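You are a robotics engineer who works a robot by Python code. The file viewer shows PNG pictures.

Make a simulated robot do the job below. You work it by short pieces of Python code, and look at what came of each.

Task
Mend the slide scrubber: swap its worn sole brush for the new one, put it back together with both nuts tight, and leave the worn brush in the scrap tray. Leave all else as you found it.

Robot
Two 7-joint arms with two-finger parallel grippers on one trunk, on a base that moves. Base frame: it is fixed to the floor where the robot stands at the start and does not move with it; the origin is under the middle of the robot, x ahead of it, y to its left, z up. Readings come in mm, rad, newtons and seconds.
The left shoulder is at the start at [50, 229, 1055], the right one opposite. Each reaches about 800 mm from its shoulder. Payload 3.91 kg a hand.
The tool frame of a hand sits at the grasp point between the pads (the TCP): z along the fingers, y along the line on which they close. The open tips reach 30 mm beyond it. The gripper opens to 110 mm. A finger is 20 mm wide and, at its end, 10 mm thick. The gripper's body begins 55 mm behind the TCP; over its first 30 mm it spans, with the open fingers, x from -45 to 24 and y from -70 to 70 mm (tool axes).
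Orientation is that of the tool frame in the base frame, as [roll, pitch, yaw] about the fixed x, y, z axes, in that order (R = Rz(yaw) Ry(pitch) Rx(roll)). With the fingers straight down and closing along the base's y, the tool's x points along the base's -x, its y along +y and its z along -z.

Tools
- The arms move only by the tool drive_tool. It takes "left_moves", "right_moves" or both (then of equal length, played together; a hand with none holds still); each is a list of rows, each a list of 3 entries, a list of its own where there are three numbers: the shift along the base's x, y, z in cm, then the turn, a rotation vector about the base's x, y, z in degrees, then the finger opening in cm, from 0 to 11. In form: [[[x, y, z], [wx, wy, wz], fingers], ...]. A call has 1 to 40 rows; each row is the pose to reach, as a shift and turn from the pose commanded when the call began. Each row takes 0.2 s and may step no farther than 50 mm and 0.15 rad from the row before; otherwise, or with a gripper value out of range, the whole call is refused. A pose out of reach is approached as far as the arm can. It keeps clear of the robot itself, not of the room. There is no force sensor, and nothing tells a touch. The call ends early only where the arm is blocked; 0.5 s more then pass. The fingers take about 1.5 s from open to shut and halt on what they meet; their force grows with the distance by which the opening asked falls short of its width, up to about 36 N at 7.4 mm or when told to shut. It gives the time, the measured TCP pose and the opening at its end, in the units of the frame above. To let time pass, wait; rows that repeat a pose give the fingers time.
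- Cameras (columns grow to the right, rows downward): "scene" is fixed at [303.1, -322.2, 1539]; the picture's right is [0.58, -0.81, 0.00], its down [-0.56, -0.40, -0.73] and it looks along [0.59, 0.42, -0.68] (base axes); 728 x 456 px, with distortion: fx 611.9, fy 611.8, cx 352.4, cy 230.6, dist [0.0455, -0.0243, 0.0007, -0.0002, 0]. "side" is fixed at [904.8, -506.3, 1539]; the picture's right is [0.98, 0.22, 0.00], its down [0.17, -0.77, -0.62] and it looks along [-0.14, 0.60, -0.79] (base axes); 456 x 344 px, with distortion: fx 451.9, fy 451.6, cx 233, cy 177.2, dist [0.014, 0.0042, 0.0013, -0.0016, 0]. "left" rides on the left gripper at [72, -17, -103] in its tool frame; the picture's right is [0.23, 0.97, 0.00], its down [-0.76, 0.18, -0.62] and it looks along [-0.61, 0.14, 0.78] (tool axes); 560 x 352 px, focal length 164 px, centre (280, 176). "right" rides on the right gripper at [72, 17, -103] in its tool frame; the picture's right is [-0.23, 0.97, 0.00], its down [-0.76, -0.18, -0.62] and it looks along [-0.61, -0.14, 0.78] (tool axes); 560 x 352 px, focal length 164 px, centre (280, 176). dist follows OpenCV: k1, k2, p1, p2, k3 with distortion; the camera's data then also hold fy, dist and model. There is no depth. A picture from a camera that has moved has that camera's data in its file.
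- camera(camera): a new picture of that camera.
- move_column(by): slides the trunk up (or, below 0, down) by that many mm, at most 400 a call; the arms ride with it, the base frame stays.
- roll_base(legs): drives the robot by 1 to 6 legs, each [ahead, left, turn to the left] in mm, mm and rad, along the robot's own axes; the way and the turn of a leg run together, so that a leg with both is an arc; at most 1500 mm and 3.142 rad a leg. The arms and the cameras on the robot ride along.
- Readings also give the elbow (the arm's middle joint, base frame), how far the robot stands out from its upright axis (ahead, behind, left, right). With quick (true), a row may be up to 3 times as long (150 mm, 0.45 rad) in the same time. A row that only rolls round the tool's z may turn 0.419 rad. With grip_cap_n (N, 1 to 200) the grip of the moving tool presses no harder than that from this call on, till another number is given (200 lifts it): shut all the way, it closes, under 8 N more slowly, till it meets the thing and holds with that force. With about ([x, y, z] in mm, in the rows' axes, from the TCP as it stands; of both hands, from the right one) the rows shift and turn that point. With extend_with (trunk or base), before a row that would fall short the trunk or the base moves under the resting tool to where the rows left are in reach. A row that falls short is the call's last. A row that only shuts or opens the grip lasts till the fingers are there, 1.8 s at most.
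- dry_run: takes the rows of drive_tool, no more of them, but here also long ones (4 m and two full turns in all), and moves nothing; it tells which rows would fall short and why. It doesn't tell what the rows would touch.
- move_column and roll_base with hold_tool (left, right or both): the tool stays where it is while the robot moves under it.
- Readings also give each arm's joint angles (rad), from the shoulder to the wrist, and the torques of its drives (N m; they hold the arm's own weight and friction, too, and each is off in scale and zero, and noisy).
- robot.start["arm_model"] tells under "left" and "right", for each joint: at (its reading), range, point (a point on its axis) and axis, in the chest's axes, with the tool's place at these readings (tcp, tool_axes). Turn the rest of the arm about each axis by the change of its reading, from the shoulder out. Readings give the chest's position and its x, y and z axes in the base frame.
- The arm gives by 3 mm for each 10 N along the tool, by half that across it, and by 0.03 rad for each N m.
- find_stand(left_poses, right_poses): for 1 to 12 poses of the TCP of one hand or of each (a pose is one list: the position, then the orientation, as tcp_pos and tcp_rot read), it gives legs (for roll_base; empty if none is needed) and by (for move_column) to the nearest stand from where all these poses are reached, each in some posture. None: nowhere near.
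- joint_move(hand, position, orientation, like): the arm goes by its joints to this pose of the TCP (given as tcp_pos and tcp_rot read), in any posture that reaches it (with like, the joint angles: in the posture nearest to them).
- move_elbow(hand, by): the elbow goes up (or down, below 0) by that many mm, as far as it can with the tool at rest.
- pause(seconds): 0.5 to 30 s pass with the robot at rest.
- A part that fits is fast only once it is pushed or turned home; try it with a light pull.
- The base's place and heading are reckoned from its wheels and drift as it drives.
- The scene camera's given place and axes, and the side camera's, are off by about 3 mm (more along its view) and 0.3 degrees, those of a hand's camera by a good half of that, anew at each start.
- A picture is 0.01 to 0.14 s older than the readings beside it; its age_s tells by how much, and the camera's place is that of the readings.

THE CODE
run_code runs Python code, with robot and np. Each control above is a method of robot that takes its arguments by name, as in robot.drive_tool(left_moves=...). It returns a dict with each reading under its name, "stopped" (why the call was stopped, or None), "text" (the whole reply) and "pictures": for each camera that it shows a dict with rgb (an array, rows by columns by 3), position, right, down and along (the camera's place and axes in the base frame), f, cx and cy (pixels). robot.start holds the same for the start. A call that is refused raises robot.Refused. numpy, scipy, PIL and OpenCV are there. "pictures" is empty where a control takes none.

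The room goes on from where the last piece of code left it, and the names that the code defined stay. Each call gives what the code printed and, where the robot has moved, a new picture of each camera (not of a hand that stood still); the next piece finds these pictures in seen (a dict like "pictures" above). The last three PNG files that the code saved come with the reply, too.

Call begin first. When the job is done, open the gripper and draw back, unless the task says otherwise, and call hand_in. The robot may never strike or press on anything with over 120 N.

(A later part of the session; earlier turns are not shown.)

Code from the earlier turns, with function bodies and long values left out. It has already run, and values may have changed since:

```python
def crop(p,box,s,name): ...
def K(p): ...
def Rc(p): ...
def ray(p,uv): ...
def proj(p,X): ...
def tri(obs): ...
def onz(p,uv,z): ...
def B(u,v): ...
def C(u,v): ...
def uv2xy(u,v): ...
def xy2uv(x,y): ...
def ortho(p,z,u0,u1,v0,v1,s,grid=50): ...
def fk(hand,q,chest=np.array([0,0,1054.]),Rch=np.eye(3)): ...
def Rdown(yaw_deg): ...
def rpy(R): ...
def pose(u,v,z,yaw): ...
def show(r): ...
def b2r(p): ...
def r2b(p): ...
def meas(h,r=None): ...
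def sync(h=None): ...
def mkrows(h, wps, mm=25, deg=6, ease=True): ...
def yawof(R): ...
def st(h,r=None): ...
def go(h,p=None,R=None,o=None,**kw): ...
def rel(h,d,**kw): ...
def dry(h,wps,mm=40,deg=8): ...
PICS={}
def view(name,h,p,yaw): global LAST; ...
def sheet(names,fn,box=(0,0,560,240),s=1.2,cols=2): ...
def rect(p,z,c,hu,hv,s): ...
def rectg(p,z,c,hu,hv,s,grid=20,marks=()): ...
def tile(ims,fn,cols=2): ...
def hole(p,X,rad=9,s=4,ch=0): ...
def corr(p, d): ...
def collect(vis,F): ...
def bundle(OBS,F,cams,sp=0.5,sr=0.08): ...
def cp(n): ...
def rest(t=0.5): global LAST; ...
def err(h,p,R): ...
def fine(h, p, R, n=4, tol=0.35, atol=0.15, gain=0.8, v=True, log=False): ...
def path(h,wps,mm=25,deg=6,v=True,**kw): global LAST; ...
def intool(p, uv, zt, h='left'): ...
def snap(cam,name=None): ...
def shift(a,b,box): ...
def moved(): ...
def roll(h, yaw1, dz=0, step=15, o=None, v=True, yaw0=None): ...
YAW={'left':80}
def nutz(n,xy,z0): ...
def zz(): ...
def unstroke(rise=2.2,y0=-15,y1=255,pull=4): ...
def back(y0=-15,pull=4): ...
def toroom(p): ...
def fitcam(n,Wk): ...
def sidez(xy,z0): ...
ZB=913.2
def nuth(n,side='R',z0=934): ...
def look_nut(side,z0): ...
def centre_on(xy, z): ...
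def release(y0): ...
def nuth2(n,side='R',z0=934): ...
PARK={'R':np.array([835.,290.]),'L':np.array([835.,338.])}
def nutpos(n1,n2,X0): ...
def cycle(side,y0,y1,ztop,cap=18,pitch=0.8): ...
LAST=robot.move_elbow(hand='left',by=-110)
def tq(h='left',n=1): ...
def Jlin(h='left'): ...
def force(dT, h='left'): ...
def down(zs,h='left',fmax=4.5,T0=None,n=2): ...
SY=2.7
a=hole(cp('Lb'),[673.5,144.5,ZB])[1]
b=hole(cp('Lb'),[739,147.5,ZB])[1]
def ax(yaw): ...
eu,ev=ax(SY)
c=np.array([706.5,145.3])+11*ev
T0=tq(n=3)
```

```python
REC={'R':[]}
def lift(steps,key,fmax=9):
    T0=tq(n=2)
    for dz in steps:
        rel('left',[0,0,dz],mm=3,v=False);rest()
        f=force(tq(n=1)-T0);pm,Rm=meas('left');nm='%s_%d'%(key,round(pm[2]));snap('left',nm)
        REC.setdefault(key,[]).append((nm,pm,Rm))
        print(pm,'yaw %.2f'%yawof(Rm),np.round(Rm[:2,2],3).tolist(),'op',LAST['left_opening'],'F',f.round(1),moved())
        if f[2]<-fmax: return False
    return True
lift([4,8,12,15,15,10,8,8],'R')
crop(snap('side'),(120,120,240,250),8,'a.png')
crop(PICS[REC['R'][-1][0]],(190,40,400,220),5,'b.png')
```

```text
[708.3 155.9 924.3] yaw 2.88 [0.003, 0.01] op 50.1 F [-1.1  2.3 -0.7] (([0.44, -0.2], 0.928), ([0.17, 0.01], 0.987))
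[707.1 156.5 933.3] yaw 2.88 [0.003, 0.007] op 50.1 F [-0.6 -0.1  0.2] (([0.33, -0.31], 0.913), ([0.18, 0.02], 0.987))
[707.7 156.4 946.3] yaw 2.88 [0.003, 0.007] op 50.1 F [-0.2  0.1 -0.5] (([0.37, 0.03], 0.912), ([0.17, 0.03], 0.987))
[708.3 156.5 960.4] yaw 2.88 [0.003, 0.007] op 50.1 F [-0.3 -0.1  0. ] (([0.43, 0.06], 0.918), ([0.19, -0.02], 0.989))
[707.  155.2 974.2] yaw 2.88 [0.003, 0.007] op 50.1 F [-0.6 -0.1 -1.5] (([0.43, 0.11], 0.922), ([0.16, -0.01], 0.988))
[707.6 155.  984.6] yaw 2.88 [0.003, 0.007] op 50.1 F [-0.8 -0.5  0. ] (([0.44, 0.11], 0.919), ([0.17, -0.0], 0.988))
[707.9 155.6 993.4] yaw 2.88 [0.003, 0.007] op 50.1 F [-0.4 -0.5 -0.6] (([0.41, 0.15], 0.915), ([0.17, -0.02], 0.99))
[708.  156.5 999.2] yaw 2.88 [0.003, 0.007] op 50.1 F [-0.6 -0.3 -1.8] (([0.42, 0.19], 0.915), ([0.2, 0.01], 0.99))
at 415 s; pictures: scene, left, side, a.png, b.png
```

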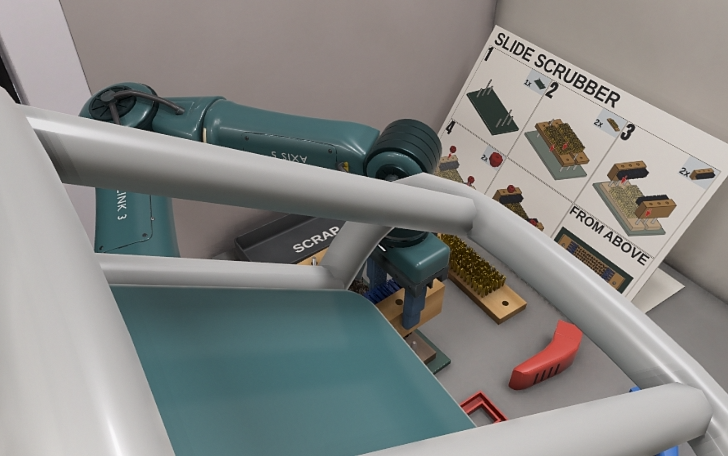

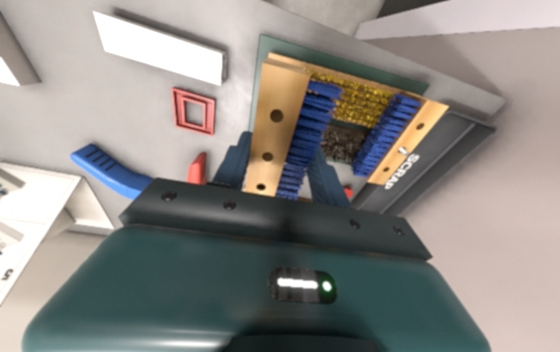

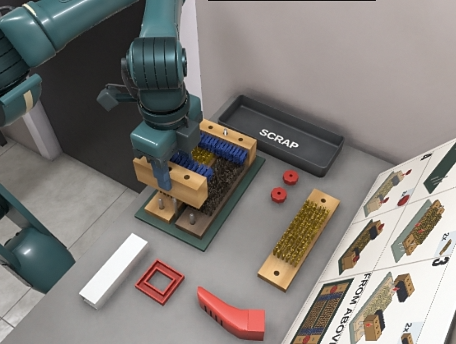

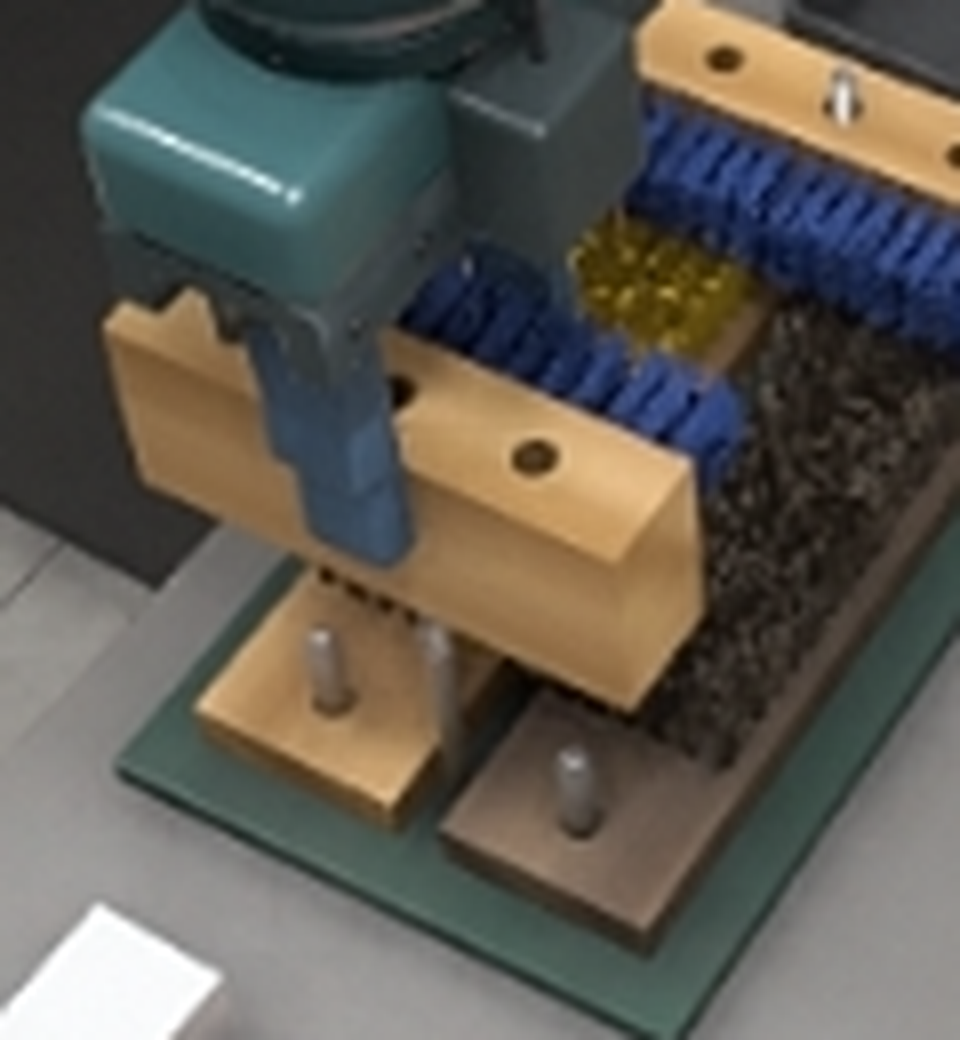

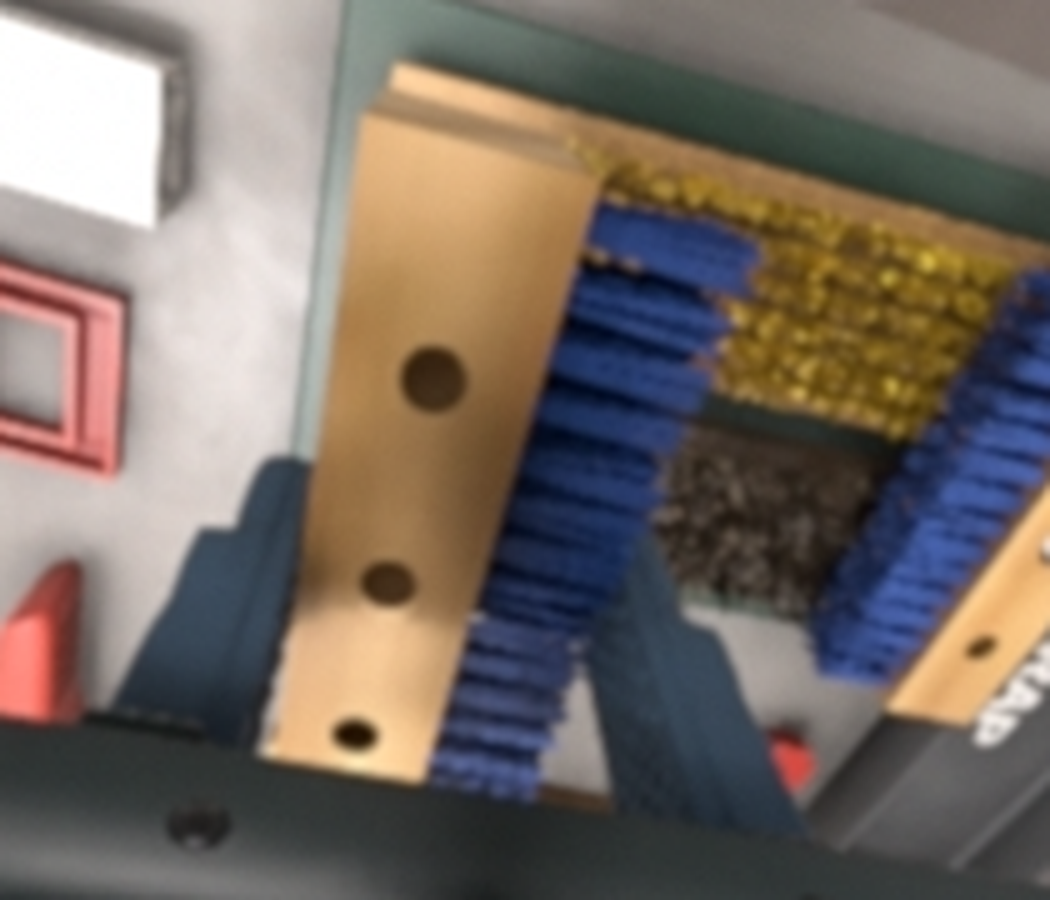

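```python
go('right',[800,-330,1130],Rdown(30))
rel('left',[0,0,15],mm=8,v=False)
go('left',[740,20,1015],Rdown(0),mm=20)
SPOT={'R':np.array([750.,-122.]),'L':np.array([790.,-35.])}
go('left',[*SPOT['R'],990],mm=20)
go('left',[*SPOT['R'],935],mm=15);rest();snap('left','La')
tile([rectg(cp('La'),841,(750,-100),130,130,3,grid=20)],'a.png',1)
```

```text
right p [ 800.8 -330.9 1127.9] yaw 29.9 z [0.001, 0.004, -1.0] op 109.9 elb [ 630. -557. 1216.] q [2.02, 0.75, -1.52, 1.68, -1.19, 1.88, -2.68] tq [16.03, -1.59, 5.45, -1.56, -0.19, 0.09, 0.03] 
left p [ 741.3   19.4 1016. ] yaw 0.1 z [0.005, 0.004, -1.0] op 50.1 elb [ 633.  299. 1219.] q [2.05, 0.77, -1.8, 2.08, -1.23, 1.5, -1.87] tq [10.74, -0.78, 5.85, -2.09, 0.1, -0.08, -0.13] 
left p [ 750.  -124.   989.6] yaw 0.1 z [0.003, 0.004, -1.0] op 50.1 elb [ 703.  171. 1224.] q [1.96, 0.29, -1.78, 1.83, -1.24, 1.4, -1.66] tq [12.63, 1.32, 6.35, -1.92, 0.07, -0.16, -0.07] 
left p [ 751.2 -122.8  934. ] yaw 0.1 z [0.003, 0.004, -1.0] op 50.1 elb [ 712.  163. 1201.] q [1.89, 0.28, -1.87, 1.85, -1.33, 1.3, -1.64] tq [13.44, 0.94, 6.11, -1.75, 0.2, -0.07, -0.12]
at 423 s; pictures: scene, right, left, side, a.png
```

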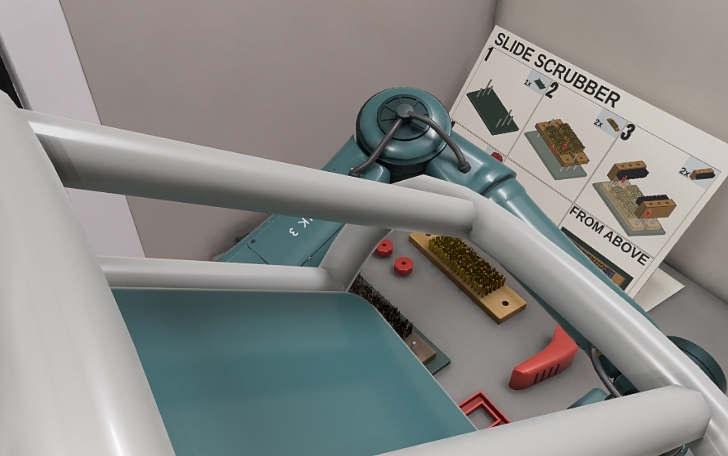

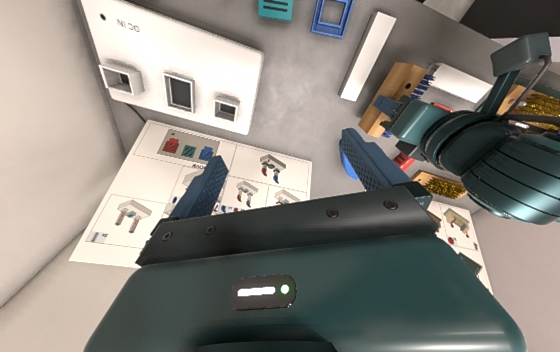

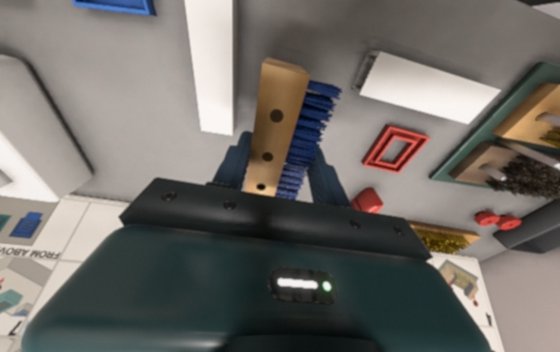

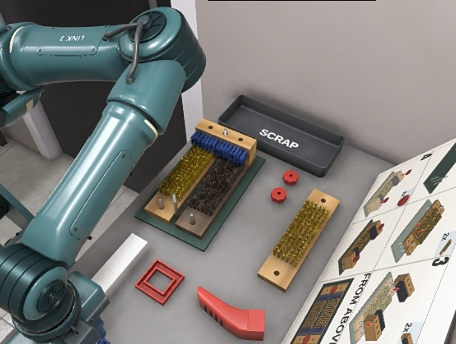

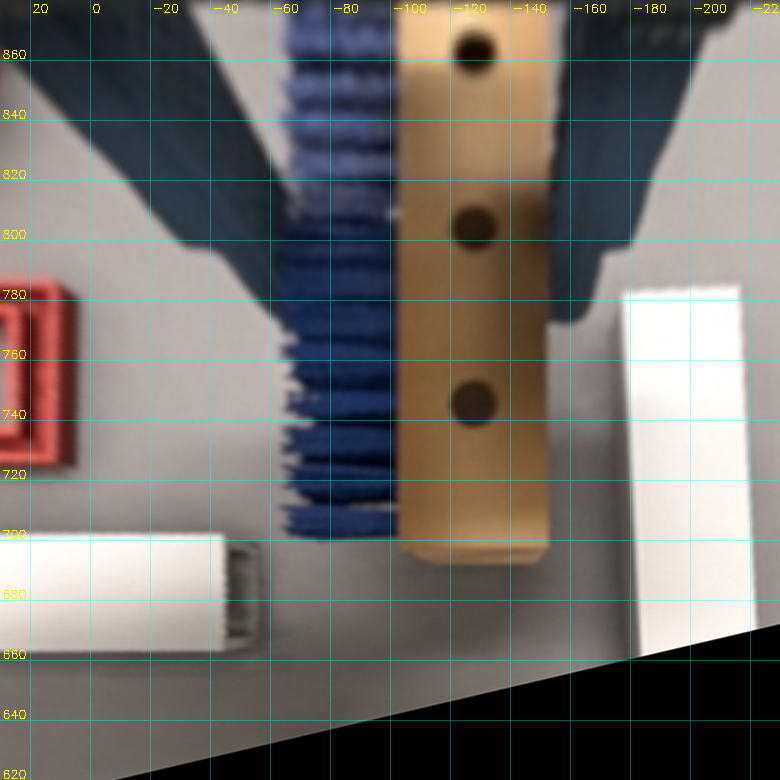

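```python
go('left',[*SPOT['R'],915],mm=8,v=False);fine('left',[*SPOT['R'],915],Rdown(0),n=2,tol=0.7,atol=0.3,gain=0.6)
down([911,909,907.5,906,905,904,903,902,901,900])
st('left')
```

```text
left p [ 750.7 -122.2  915.5] yaw 0.1 z [0.003, 0.004, -1.0] op 50.1 elb [ 716.  165. 1192.] q [1.85, 0.28, -1.89, 1.86, -1.37, 1.27, -1.62] tq [13.26, 0.56, 6.09, -1.94, 0.11, 0.03, -0.09] 
cmd 911.0 [ 752.3 -121.1  910.3] F [ 0.3 -0.1 -0.9]
cmd 909.0 [ 752.6 -121.3  909.6] F [ 0.3 -0.1 -1.6]
cmd 907.5 [ 751.2 -121.9  907.2] F [ 0.2 -0.4 -1.3]
cmd 906.0 [ 750.7 -122.3  905.8] F [ 0.4 -0.3 -0.8]
cmd 905.0 [ 751.4 -122.4  905.1] F [ 0.3 -0.3 -0.9]
cmd 904.0 [ 751.5 -121.5  904.5] F [ 0.2 -0.   0.2]
cmd 903.0 [ 751.  -121.8  902.9] F [-0.  -0.3 -1. ]
cmd 902.0 [ 751.6 -123.1  901.6] F [ 0.3 -0.  -1.1]
cmd 901.0 [ 750.6 -123.8  901.5] F [ 0.4  0.1 -0.2]
cmd 900.0 [ 750.5 -122.6  899.6] F [ 0.5 -0.  -0.6]
left p [ 750.5 -122.6  899.6] yaw 0.1 z [0.003, 0.004, -1.0] op 50.1 elb [ 718.  164. 1184.] q [1.82, 0.27, -1.92, 1.85, -1.41, 1.25, -1.61] tq [13.63, 0.43, 5.96, -1.29, 0.17, 0.04, -0.04]
at 442 s; pictures: scene, left, side
```

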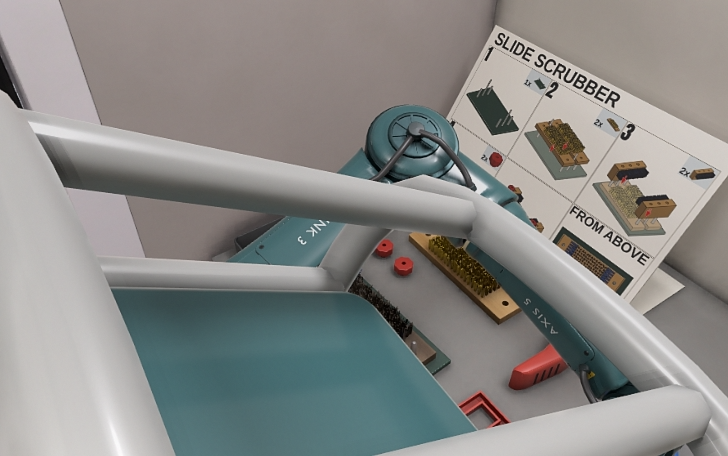

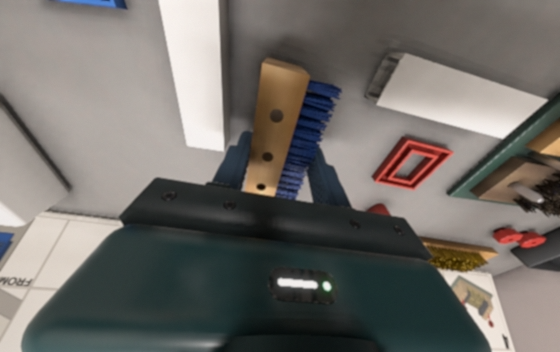

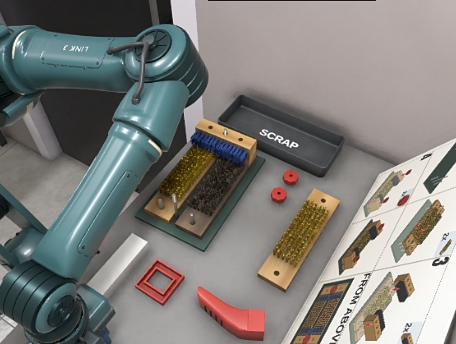

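```python
down([899,898,897,896,895,894,893])
st('left')
```

```text
cmd 899.0 [ 753.5 -122.1  898.9] F [-0.1  0.2  0.3]
cmd 898.0 [ 753.5 -122.1  898.5] F [-0.1  0.1 -0.2]
cmd 897.0 [ 750.6 -122.   896.8] F [-0.1  0.1 -0.8]
cmd 896.0 [ 752.4 -122.5  896.3] F [-0.4  0.2  0.7]
cmd 895.0 [ 752.4 -122.5  896.3] F [-0.   0.2  0.7]
cmd 894.0 [ 751.1 -121.4  896.5] F [ 0.4 -0.3  3.3]
cmd 893.0 [ 751.1 -121.4  896.5] F [-0.8  1.1  9.6]
left p [ 751.1 -121.4  896.5] yaw 0.1 z [0.003, 0.002, -1.0] op 50.1 elb [ 718.  162. 1185.] q [1.82, 0.26, -1.93, 1.85, -1.41, 1.23, -1.62] tq [10.78, 0.41, 3.69, -0.81, 0.05, -0.19, -0.08]
at 453 s; pictures: scene, left, side
```

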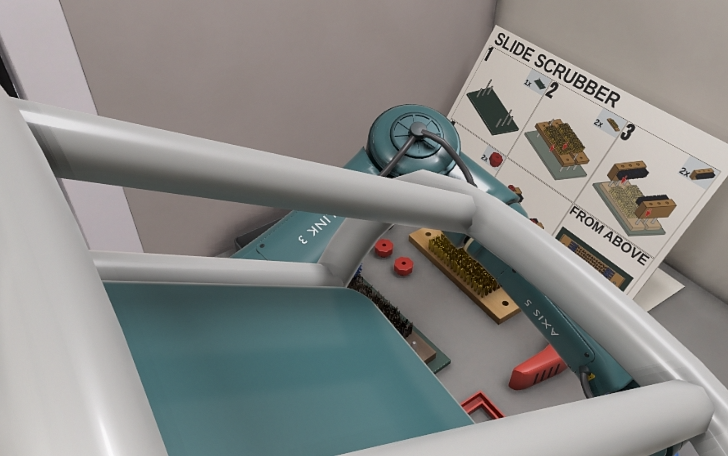

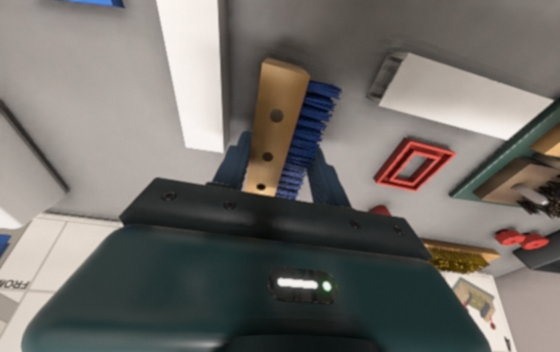

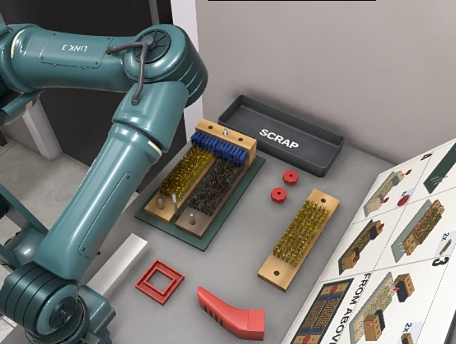

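```python
go('left',[*SPOT['R'],895.5],v=False);rest();snap('left','PR0');PLACED={'R':meas('left')};st('left')
go('left',o=6.2,v=False);rest();snap('left','PR1')
rel('left',[0,0,45],mm=8,v=False);rel('left',[0,0,60],mm=20,v=False);rest();snap('left','PR2')
go('left',[730,100,1010],Rdown(20),7.0,mm=25)
go('left',[697.5,310,1000],Rdown(SY),mm=20)
go('left',[697.5,310,975],v=False);rest();snap('left','Lb');YAW['left']=SY
a=hole(cp('Lb'),[664.5,320,ZB])[1];b=hole(cp('Lb'),[730,323,ZB])[1];print(a,b,(a+b)/2,np.degrees(np.arctan2((b-a)[1],(b-a)[0])))
tile([rectg(cp('Lb'),ZB,(697,310),75,50,6,grid=10)],'a.png',1)
sheet(['PR0','PR1','PR2'],'b.png',box=(200,40,380,210),s=2.4,cols=3)
```

```text
left p [ 750.5 -121.1  896.5] yaw 0.1 z [0.003, 0.002, -1.0] op 50.1 elb [ 717.  161. 1185.] q [1.82, 0.27, -1.93, 1.85, -1.42, 1.23, -1.61] tq [11.66, 0.6, 5.14, -1.06, 0.29, 0.15, -0.16] 
left p [ 733.   100.1 1008.1] yaw 20.0 z [-0.009, 0.001, -1.0] op 70.2 elb [ 576.  353. 1197.] q [2.1, 1.04, -1.88, 2.15, -1.26, 1.56, -1.71] tq [8.49, -3.07, 5.55, -2.55, 0.19, 0.15, -0.11] 
left p [ 697.3  310.7 1001. ] yaw 2.5 z [-0.005, 0.002, -1.0] op 70.2 elb [ 427.  410. 1111.] q [2.11, 1.63, -1.84, 2.02, -1.48, 1.83, -2.68] tq [4.88, -5.34, 5.62, -0.59, 0.06, 0.0, -0.03] 
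[663.9 319.7] [729.6 323. ] [696.8 321.3] 2.8312677433758573
at 464 s; pictures: scene, left, side, a.png, b.png
```

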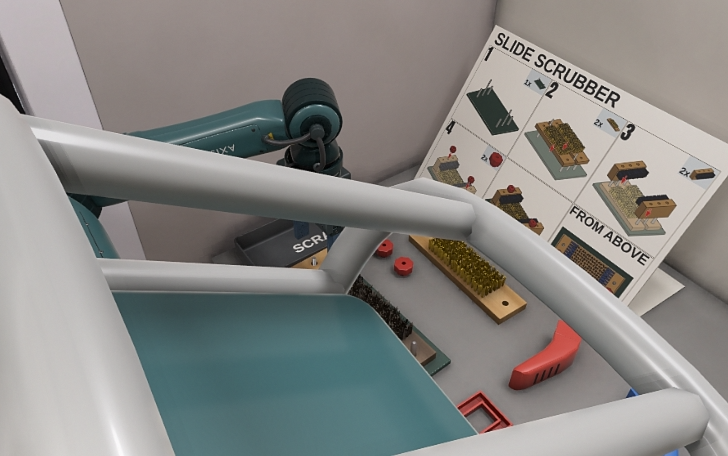

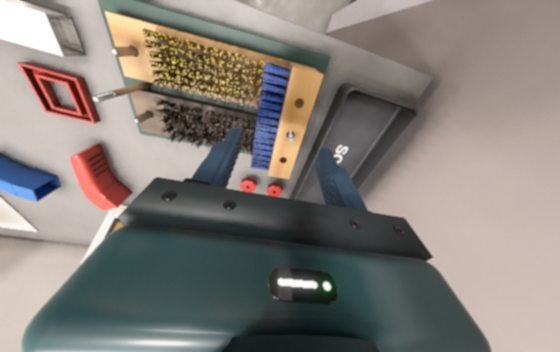

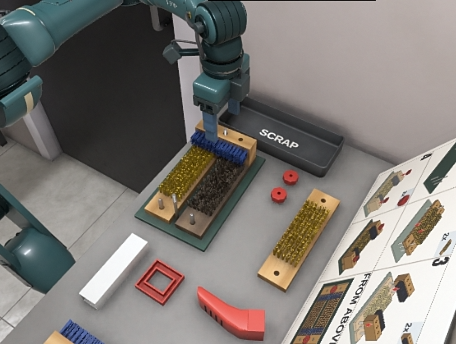

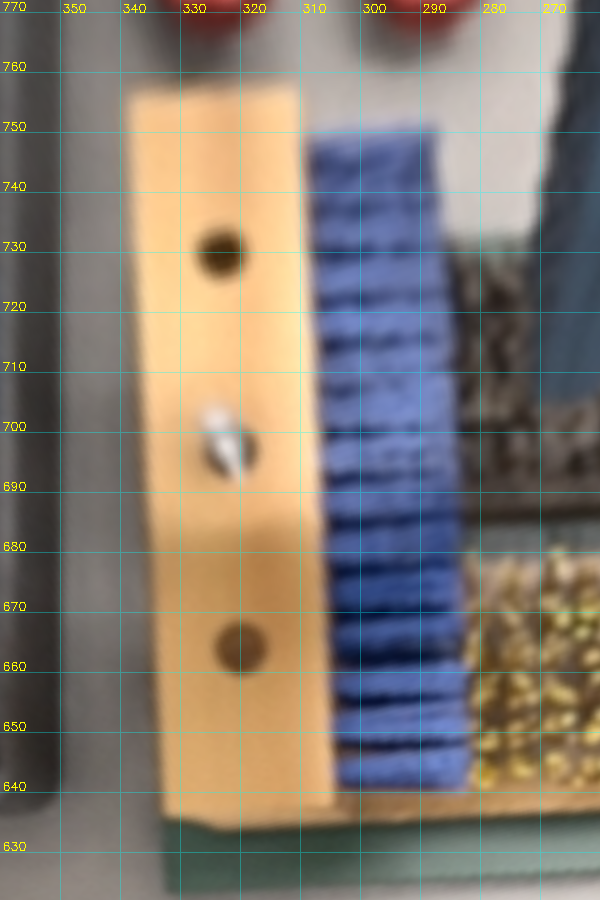

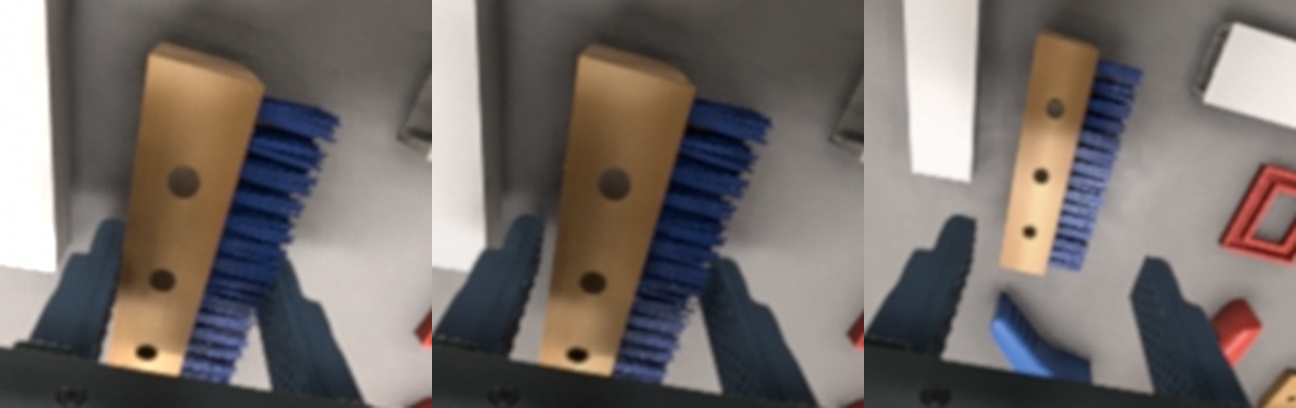

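```python
c=np.array([696.8,321.3])-11*ev
go('left',[*c,921],mm=8,v=False);fine('left',[*c,921],Rdown(SY),n=3,tol=0.7,atol=0.3,gain=0.6)
T0=tq(n=3)
go('left',o=5.6,v=False,grip_cap_n=200);go('left',o=0,v=False,grip_cap_n=6);rest();st('left');print(force(tq(n=2)-T0))
go('left',o=0,v=False,grip_cap_n=200);rest(1);st('left');print(force(tq(n=2)-T0))
snap('left','BL0');GRAB={'L':meas('left')}
ok=lift([4,8,12,15,15,10,8,8],'L')
sheet(['BL0',REC['L'][-1][0]],'a.png',box=(200,40,400,220),s=3,cols=2)
```

```text
left p [697.6 309.9 920.3] yaw 2.6 z [0.003, -0.001, -1.0] op 70.2 elb [ 409.  407. 1100.] q [1.97, 1.68, -1.95, 2.06, -1.6, 1.6, -2.69] tq [4.96, -3.97, 5.56, -0.12, 0.23, 0.11, -0.06] 
left p [697.5 310.3 919.9] yaw 2.9 z [-0.001, -0.002, -1.0] op 50.8 elb [ 414.  406. 1099.] q [1.97, 1.67, -1.95, 2.06, -1.59, 1.61, -2.69] tq [5.27, -3.47, 5.55, -0.37, -0.13, 0.19, -0.13] 
[ 0.1 -1.7 -0.4]
left p [697.5 310.3 919.9] yaw 2.9 z [-0.001, -0.002, -1.0] op 50.3 elb [ 414.  406. 1099.] q [1.97, 1.67, -1.95, 2.06, -1.59, 1.61, -2.69] tq [5.27, -4.35, 5.99, -0.29, 0.11, 0.07, -0.09] 
[-0.1 -0.2  0.2]
[697.7 311.3 922.9] yaw 2.94 [-0.003, -0.004] op 50.3 F [-0.1 -2.5 -1.7] (([0.37, 0.25], 0.922), ([0.17, -0.54], 0.968))
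[697.1 311.2 931. ] yaw 2.94 [0.001, -0.003] op 50.3 F [ 1.8 -1.7 -0.5] (([0.36, 0.22], 0.915), ([-0.26, -1.46], 0.831))
[698.8 311.7 943.2] yaw 2.94 [-0.001, 0.002] op 50.3 F [ 0.5 -0.5 -0.9] (([0.37, 0.22], 0.914), ([1.04, -0.48], 0.617))
[697.7 311.5 960.5] yaw 2.94 [-0.001, 0.002] op 50.3 F [ 0.3 -0.1 -1.2] (([0.35, 0.22], 0.915), ([0.14, 0.58], 0.732))
[697.4 311.  974.2] yaw 2.94 [-0.001, 0.002] op 50.3 F [ 0.  -0.1 -1.1] (([0.37, 0.22], 0.914), ([-1.06, -0.83], 0.725))
[699.3 309.6 982.6] yaw 2.94 [-0.001, 0.002] op 50.3 F [ 0.2 -0.1 -1.3] (([0.37, 0.22], 0.914), ([-1.55, -1.23], 0.525))
[698.3 309.  989.9] yaw 2.94 [-0.001, 0.002] op 50.3 F [ 0.1  0.1 -1.3] (([0.36, 0.23], 0.914), None)
[697.7 309.8 999.1] yaw 2.94 [-0.001, 0.002] op 50.3 F [-0.1  0.3 -1.5] (([0.36, 0.22], 0.915), None)
at 488 s; pictures: scene, left, side, a.png
```

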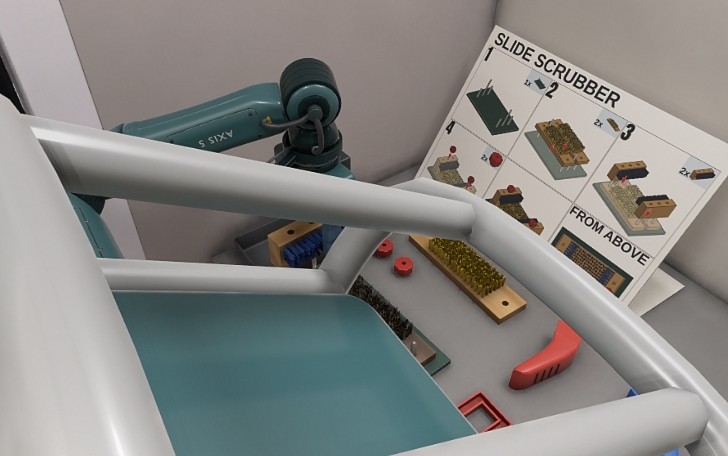

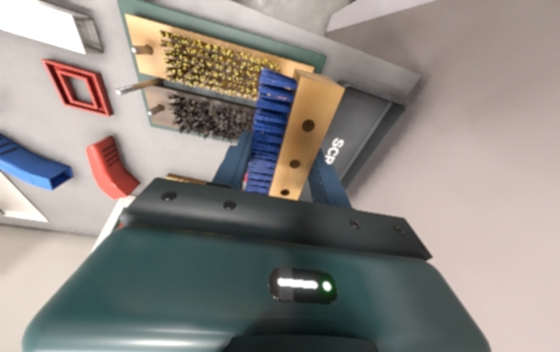

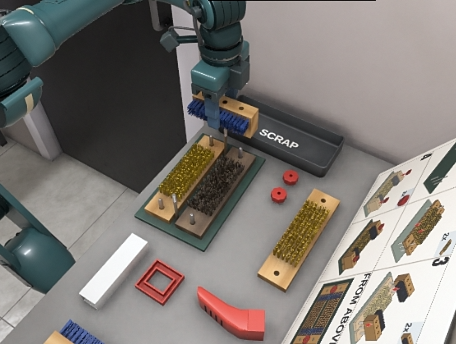

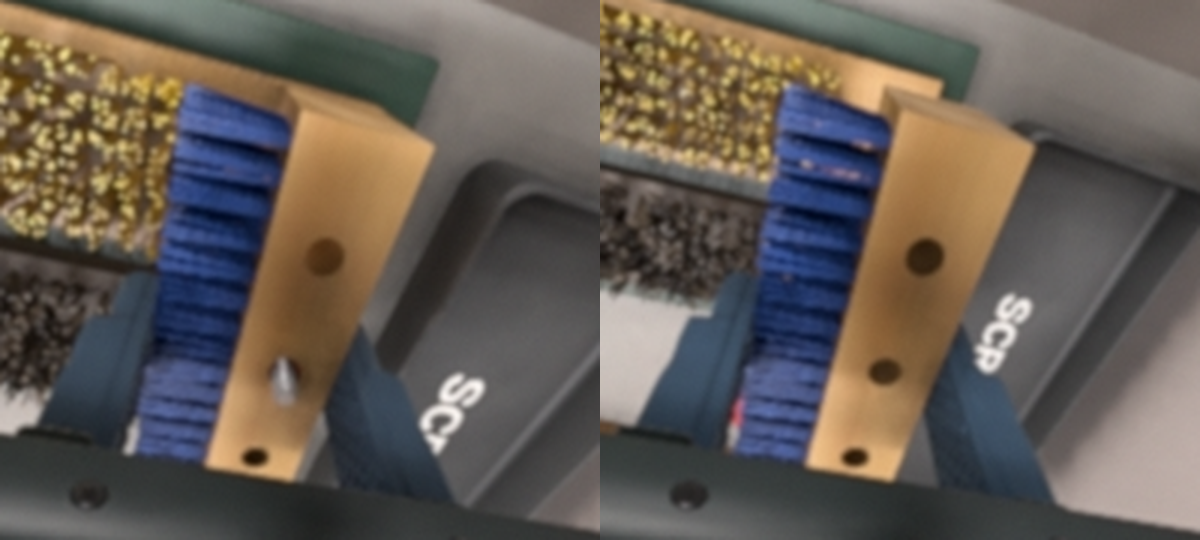

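```python
rel('left',[0,0,18],mm=8,v=False)
go('left',[775,260,1017],Rdown(2),mm=20)
go('left',[*SPOT['L'],1010],Rdown(0),mm=22)
go('left',[*SPOT['L'],940],mm=15);rest();snap('left','La')
tile([rectg(cp('La'),839,(790,-40),130,130,3,grid=20)],'a.png',1)
```

```text
left p [ 775.7  259.7 1013.8] yaw 2.5 z [-0.001, 0.003, -1.0] op 50.3 elb [ 511.  396. 1150.] q [1.99, 1.32, -1.77, 1.85, -1.42, 1.74, -2.56] tq [9.49, -3.37, 6.13, -1.2, 0.04, 0.02, -0.1] 
left p [ 792.6  -35.4 1009.9] yaw -0.0 z [-0.002, -0.003, -1.0] op 50.3 elb [ 679.  246. 1205.] q [1.93, 0.56, -1.73, 1.83, -1.26, 1.52, -1.89] tq [12.95, 0.26, 6.74, -1.66, 0.06, 0.01, -0.12] 
left p [792.9 -34.3 937.6] yaw -0.0 z [-0.004, -0.003, -1.0] op 50.3 elb [ 688.  245. 1177.] q [1.82, 0.56, -1.82, 1.86, -1.39, 1.4, -1.87] tq [13.51, 0.68, 6.21, -0.97, 0.13, 0.0, -0.12]
at 495 s; pictures: scene, left, side, a.png
```

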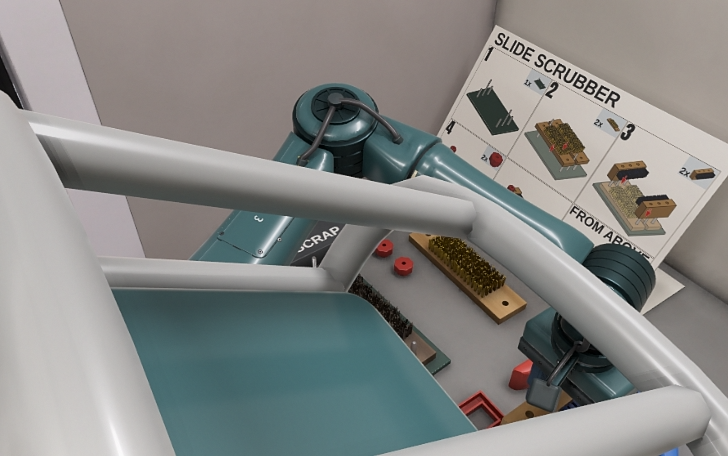

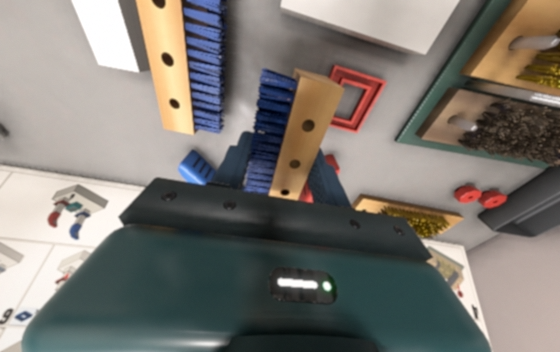

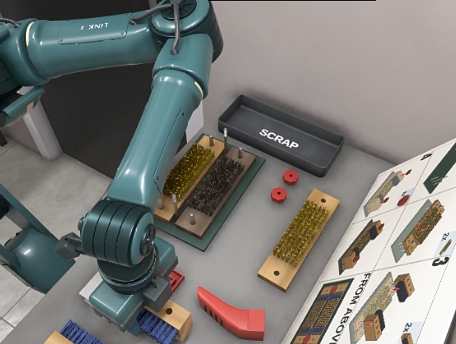

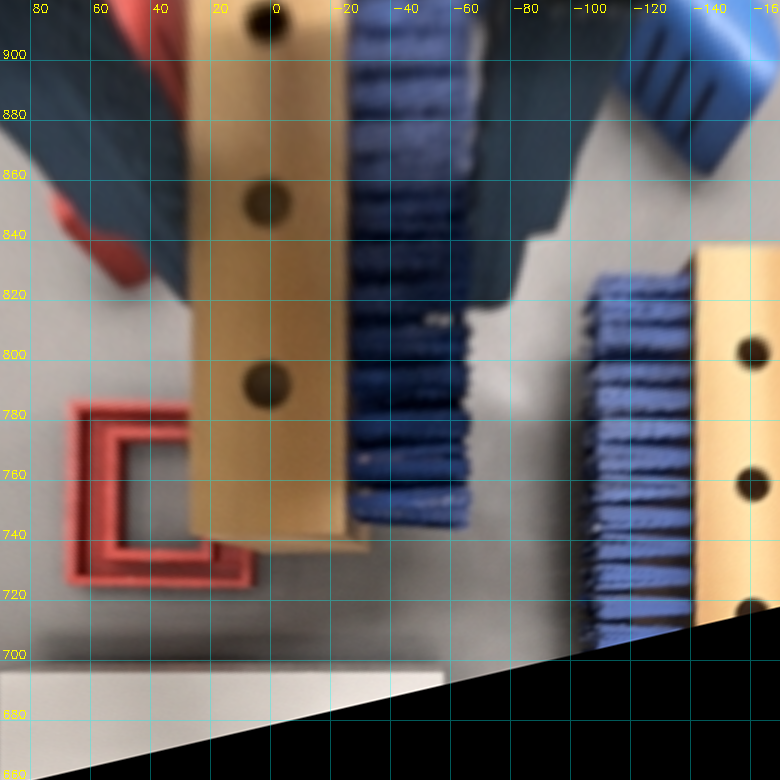

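```python
SPOT['L']=np.array([790.,-37.])
go('left',[*SPOT['L'],905],mm=8,v=False);fine('left',[*SPOT['L'],905],Rdown(0),n=2,tol=0.7,atol=0.3,gain=0.6)
ok=down([900,898,896.5,895,894,893,892,891,890])
if not ok:
    rel('left',[0,0,1.5],v=False);rest();snap('left','PL0');PLACED['L']=meas('left');st('left')
    go('left',o=6.2,v=False);rest();snap('left','PL1')
    rel('left',[0,0,45],mm=8,v=False);rel('left',[0,0,60],mm=20,v=False);rest();snap('left','PL2')
    sheet(['PL0','PL1','PL2'],'b.png',box=(200,40,380,210),s=2.4,cols=3)
```

```text
left p [790.2 -37.  904.3] yaw 0.0 z [-0.001, -0.002, -1.0] op 50.3 elb [ 693.  238. 1160.] q [1.76, 0.54, -1.86, 1.87, -1.46, 1.34, -1.84] tq [13.68, 0.36, 6.67, -0.91, 0.21, 0.04, -0.05] 
cmd 900.0 [787.9 -37.2 900. ] F [0.2 0.2 0.4]
cmd 898.0 [789.5 -39.1 897.1] F [-0.1 -0.1  0.5]
cmd 896.5 [789.6 -38.7 896.6] F [-0.2 -0.   2. ]
cmd 895.0 [789.6 -38.7 896.6] F [0.1 0.4 5.1]
left p [789.4 -38.7 896.6] yaw 0.0 z [-0.001, -0.002, -1.0] op 50.3 elb [ 698.  240. 1156.] q [1.75, 0.54, -1.87, 1.87, -1.48, 1.33, -1.83] tq [12.68, 0.27, 5.61, -0.29, 0.04, 0.01, -0.07]
at 511 s; pictures: scene, left, side, b.png
```

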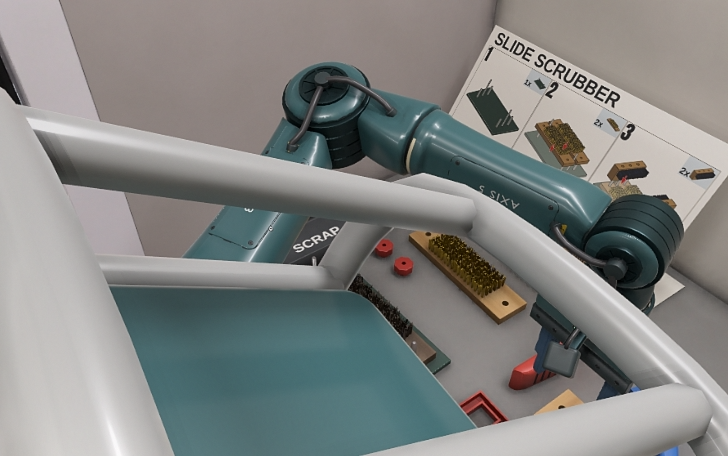

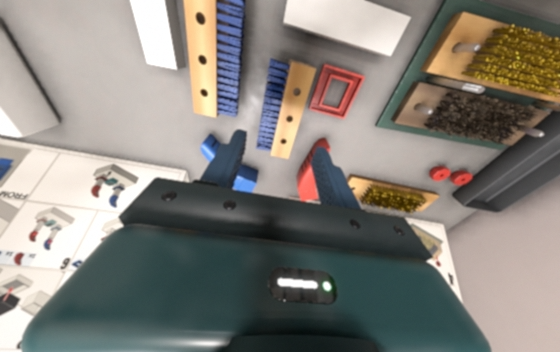

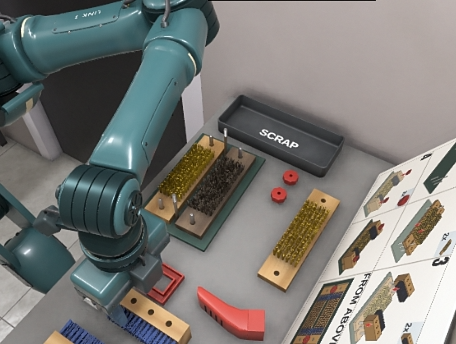

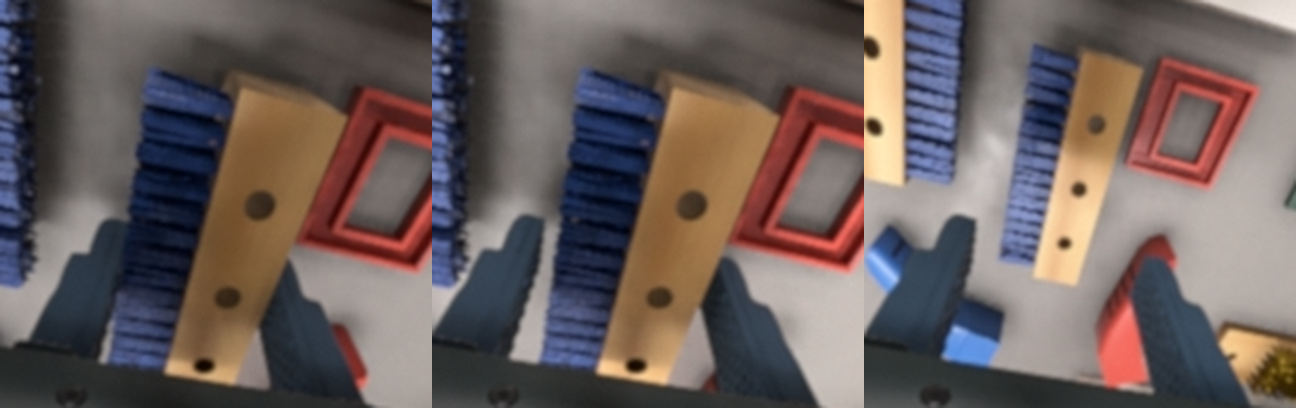

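```python
go('left',[770,150,1010],Rdown(10),6.5,mm=25)
view('L20','left',[775,235,990],SY)
view('L21','left',[735,215,990],90+SY)
view('L22','left',[735,330,990],90+SY)
view('L23','left',[800,360,1010],90+SY)
view('L24','left',[690,240,990],180)
YAW['left']=180
sheet(['L20','L21','L22','L23','L24'],'a.png')
tile([rectg(cp(n),862,(705,235),85,130,2.5,grid=20) for n in ['L20','L21','L22','L24']],'b.png')
```

```text
left p [ 768.6  150.8 1009. ] yaw 10.1 z [-0.002, -0.004, -1.0] op 65.5 elb [ 564.  366. 1171.] q [2.0, 1.12, -1.8, 2.0, -1.33, 1.64, -2.08] tq [9.27, -3.17, 5.59, -0.98, 0.14, -0.03, -0.02] 
left p [775.1 235.6 989. ] yaw 2.8 z [-0.004, -0.002, -1.0] op 65.5 elb [ 521.  390. 1147.] q [1.95, 1.29, -1.8, 1.91, -1.42, 1.67, -2.48] tq [8.69, -3.48, 5.65, -1.02, 0.18, -0.03, -0.12] 
left p [733.4 213.9 988.9] yaw 92.7 z [-0.002, -0.006, -1.0] op 65.5 elb [ 499.  398. 1142.] q [2.04, 1.37, -1.85, 2.09, -1.4, 1.68, -0.8] tq [7.77, -3.36, 5.58, -1.2, 0.19, 0.04, -0.12] 
left p [733.2 332.  989.8] yaw 92.6 z [-0.002, -0.005, -1.0] op 65.5 elb [ 450.  408. 1119.] q [2.01, 1.55, -1.79, 1.86, -1.49, 1.77, -1.19] tq [7.15, -3.84, 6.17, -0.66, 0.12, -0.06, -0.01] 
left p [ 796.6  362.9 1008.5] yaw 92.7 z [0.001, -0.006, -1.0] op 65.5 elb [ 504.  399. 1144.] q [1.98, 1.35, -1.79, 1.53, -1.49, 1.75, -1.34] tq [9.67, -3.98, 6.33, -0.49, 0.13, 0.06, -0.05] 
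left p [689.6 240.  988.5] yaw 179.9 z [0.007, 0.001, -1.0] op 65.5 elb [ 447.  411. 1122.] q [1.92, 1.56, -1.69, 2.21, -1.43, 1.75, 0.68] tq [5.64, -3.38, 5.23, -0.85, 0.1, 0.01, -0.08]
at 526 s; pictures: scene, left, side, a.png, b.png
```

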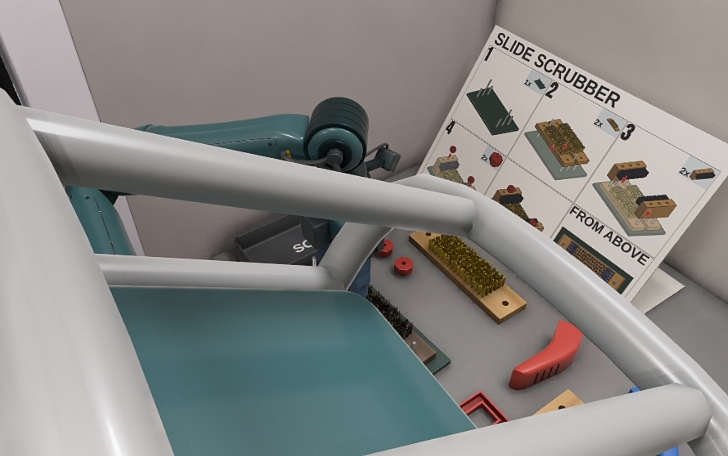

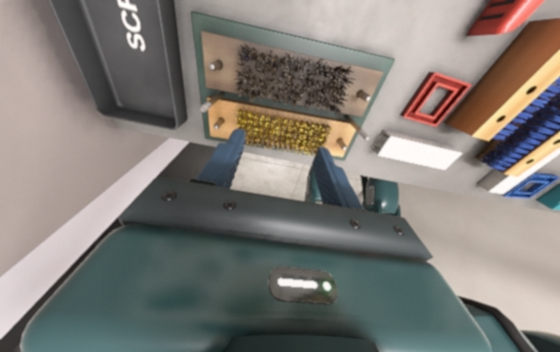

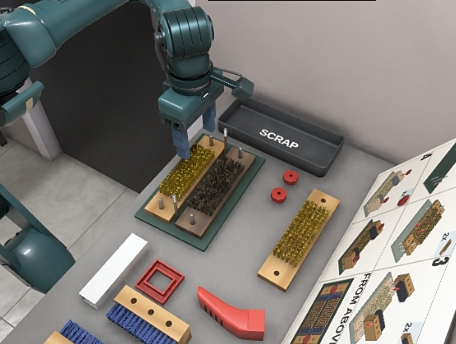

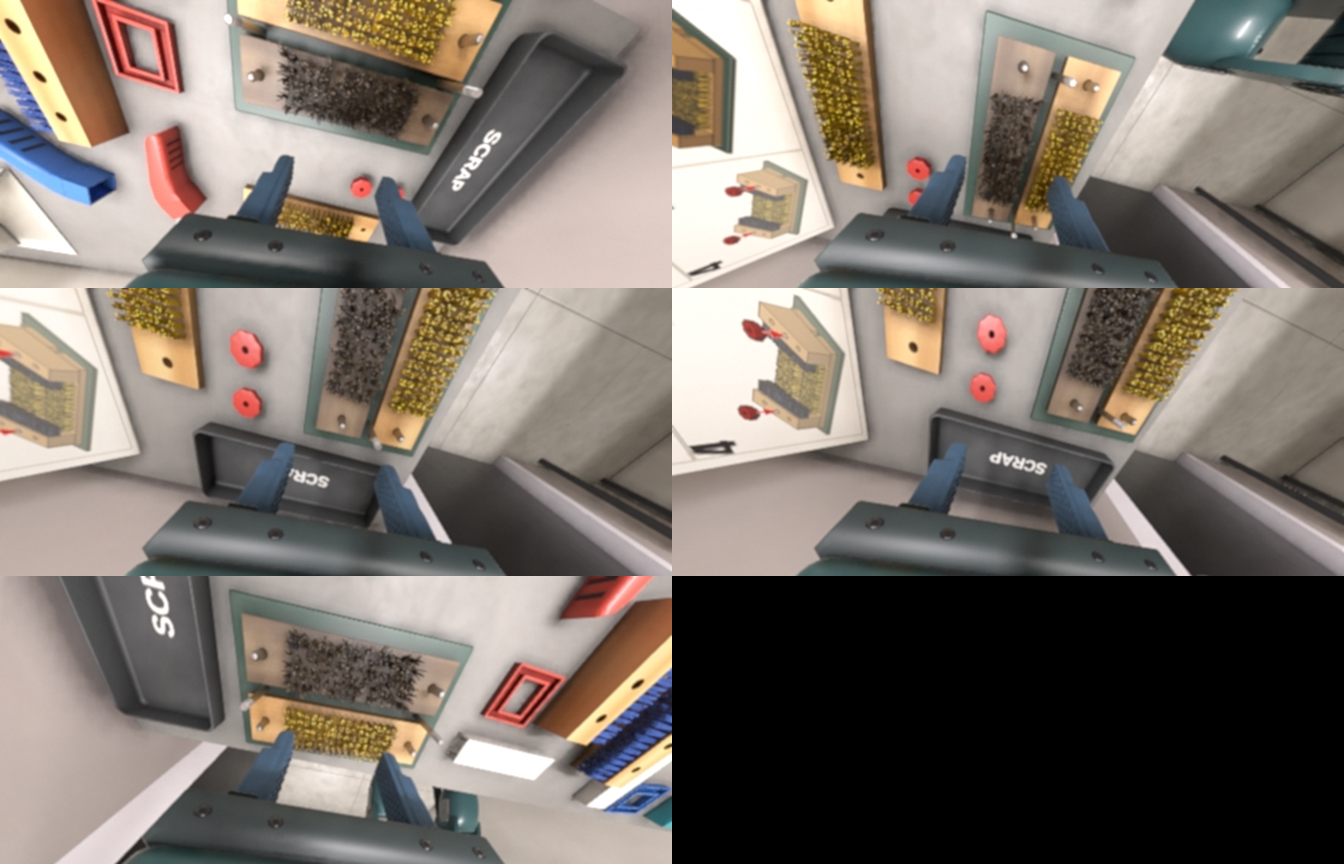

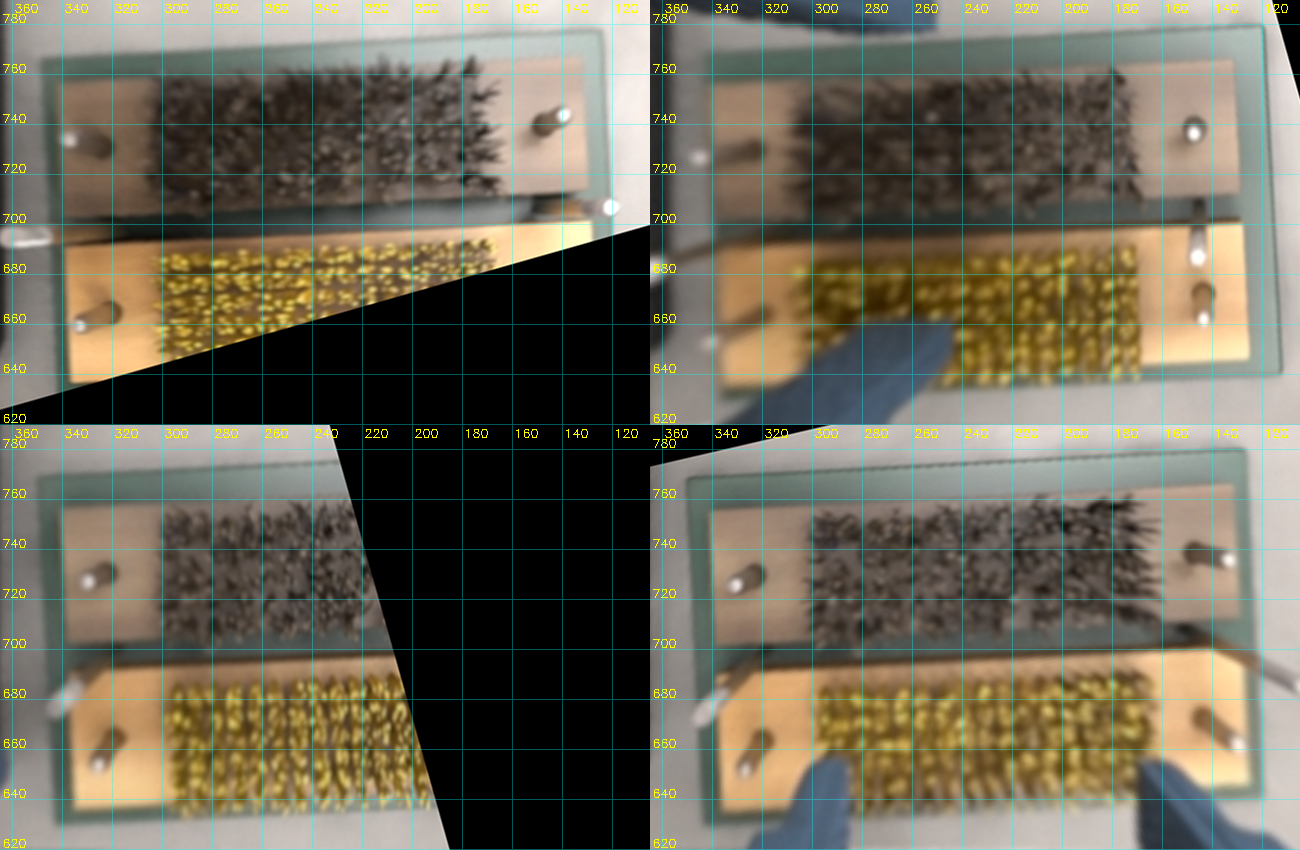

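```python
def rpix(n,col,row,z=862,c=(705,235),hu=85,hv=130,s=2.5):
    return proj(cp(n),[c[0]+hu-(row+.5)/s,c[1]+hv-(col+.5)/s,z])[0]
def bright(p,uv,r=3):
    x,y=int(round(uv[0])),int(round(uv[1]));g=p['rgb'][y-r:y+r+1,x-r:x+r+1].astype(float).min(2)
    w=np.clip(g-(g.max()*0.6+np.median(g)*0.4),0,None);yy,xx=np.mgrid[y-r:y+r+1,x-r:x+r+1]
    return np.array([(w*xx).sum(),(w*yy).sum()])/w.sum()
tops={'FL':{'L20':(69,140),'L21':(49,157),'L22':(88,156),'L24':(86,159)},'FR':{'L20':(564,115),'L21':(544,132),'L24':(579,135)},
'NL':{'L20':(81,325),'L22':(99,339),'L24':(95,344)},'NR':{'L21':(553,319),'L24':(588,319)},'SR':{'L20':(611,207),'L21':(548,257)}}
PIN={}
for k,d in tops.items():
    X,e=tri([(cp(n),rpix(n,*q)) for n,q in d.items()]);PIN[k]=X;print(k,X,e)
snap('side','D1')
tile([rectg(cp(n),876,(765,430),140,75,2.4,grid=20) for n in ['L20','L23','L24','D1']],'a.png',4)
tile([rectg(cp(n),839,(765,450),170,75,2.4,grid=20) for n in ['L9','L23','L24','D1']],'b.png',4)
```

```text
FL [730.4 321.8 889.3] [0.8, 0.4, 0.4, 0.1]
FR [739.1 147.2 887.8] [0.7, 0.4, 0.4]
NL [665.5 318.1 889.5] [0.4, 0.8, 0.5]
NR [672.7 143.6 887.3] [0.3, 0.3]
SR [706.  145.4 924.6] [0.8, 0.8]
at 526 s; pictures: a.png, b.png
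```

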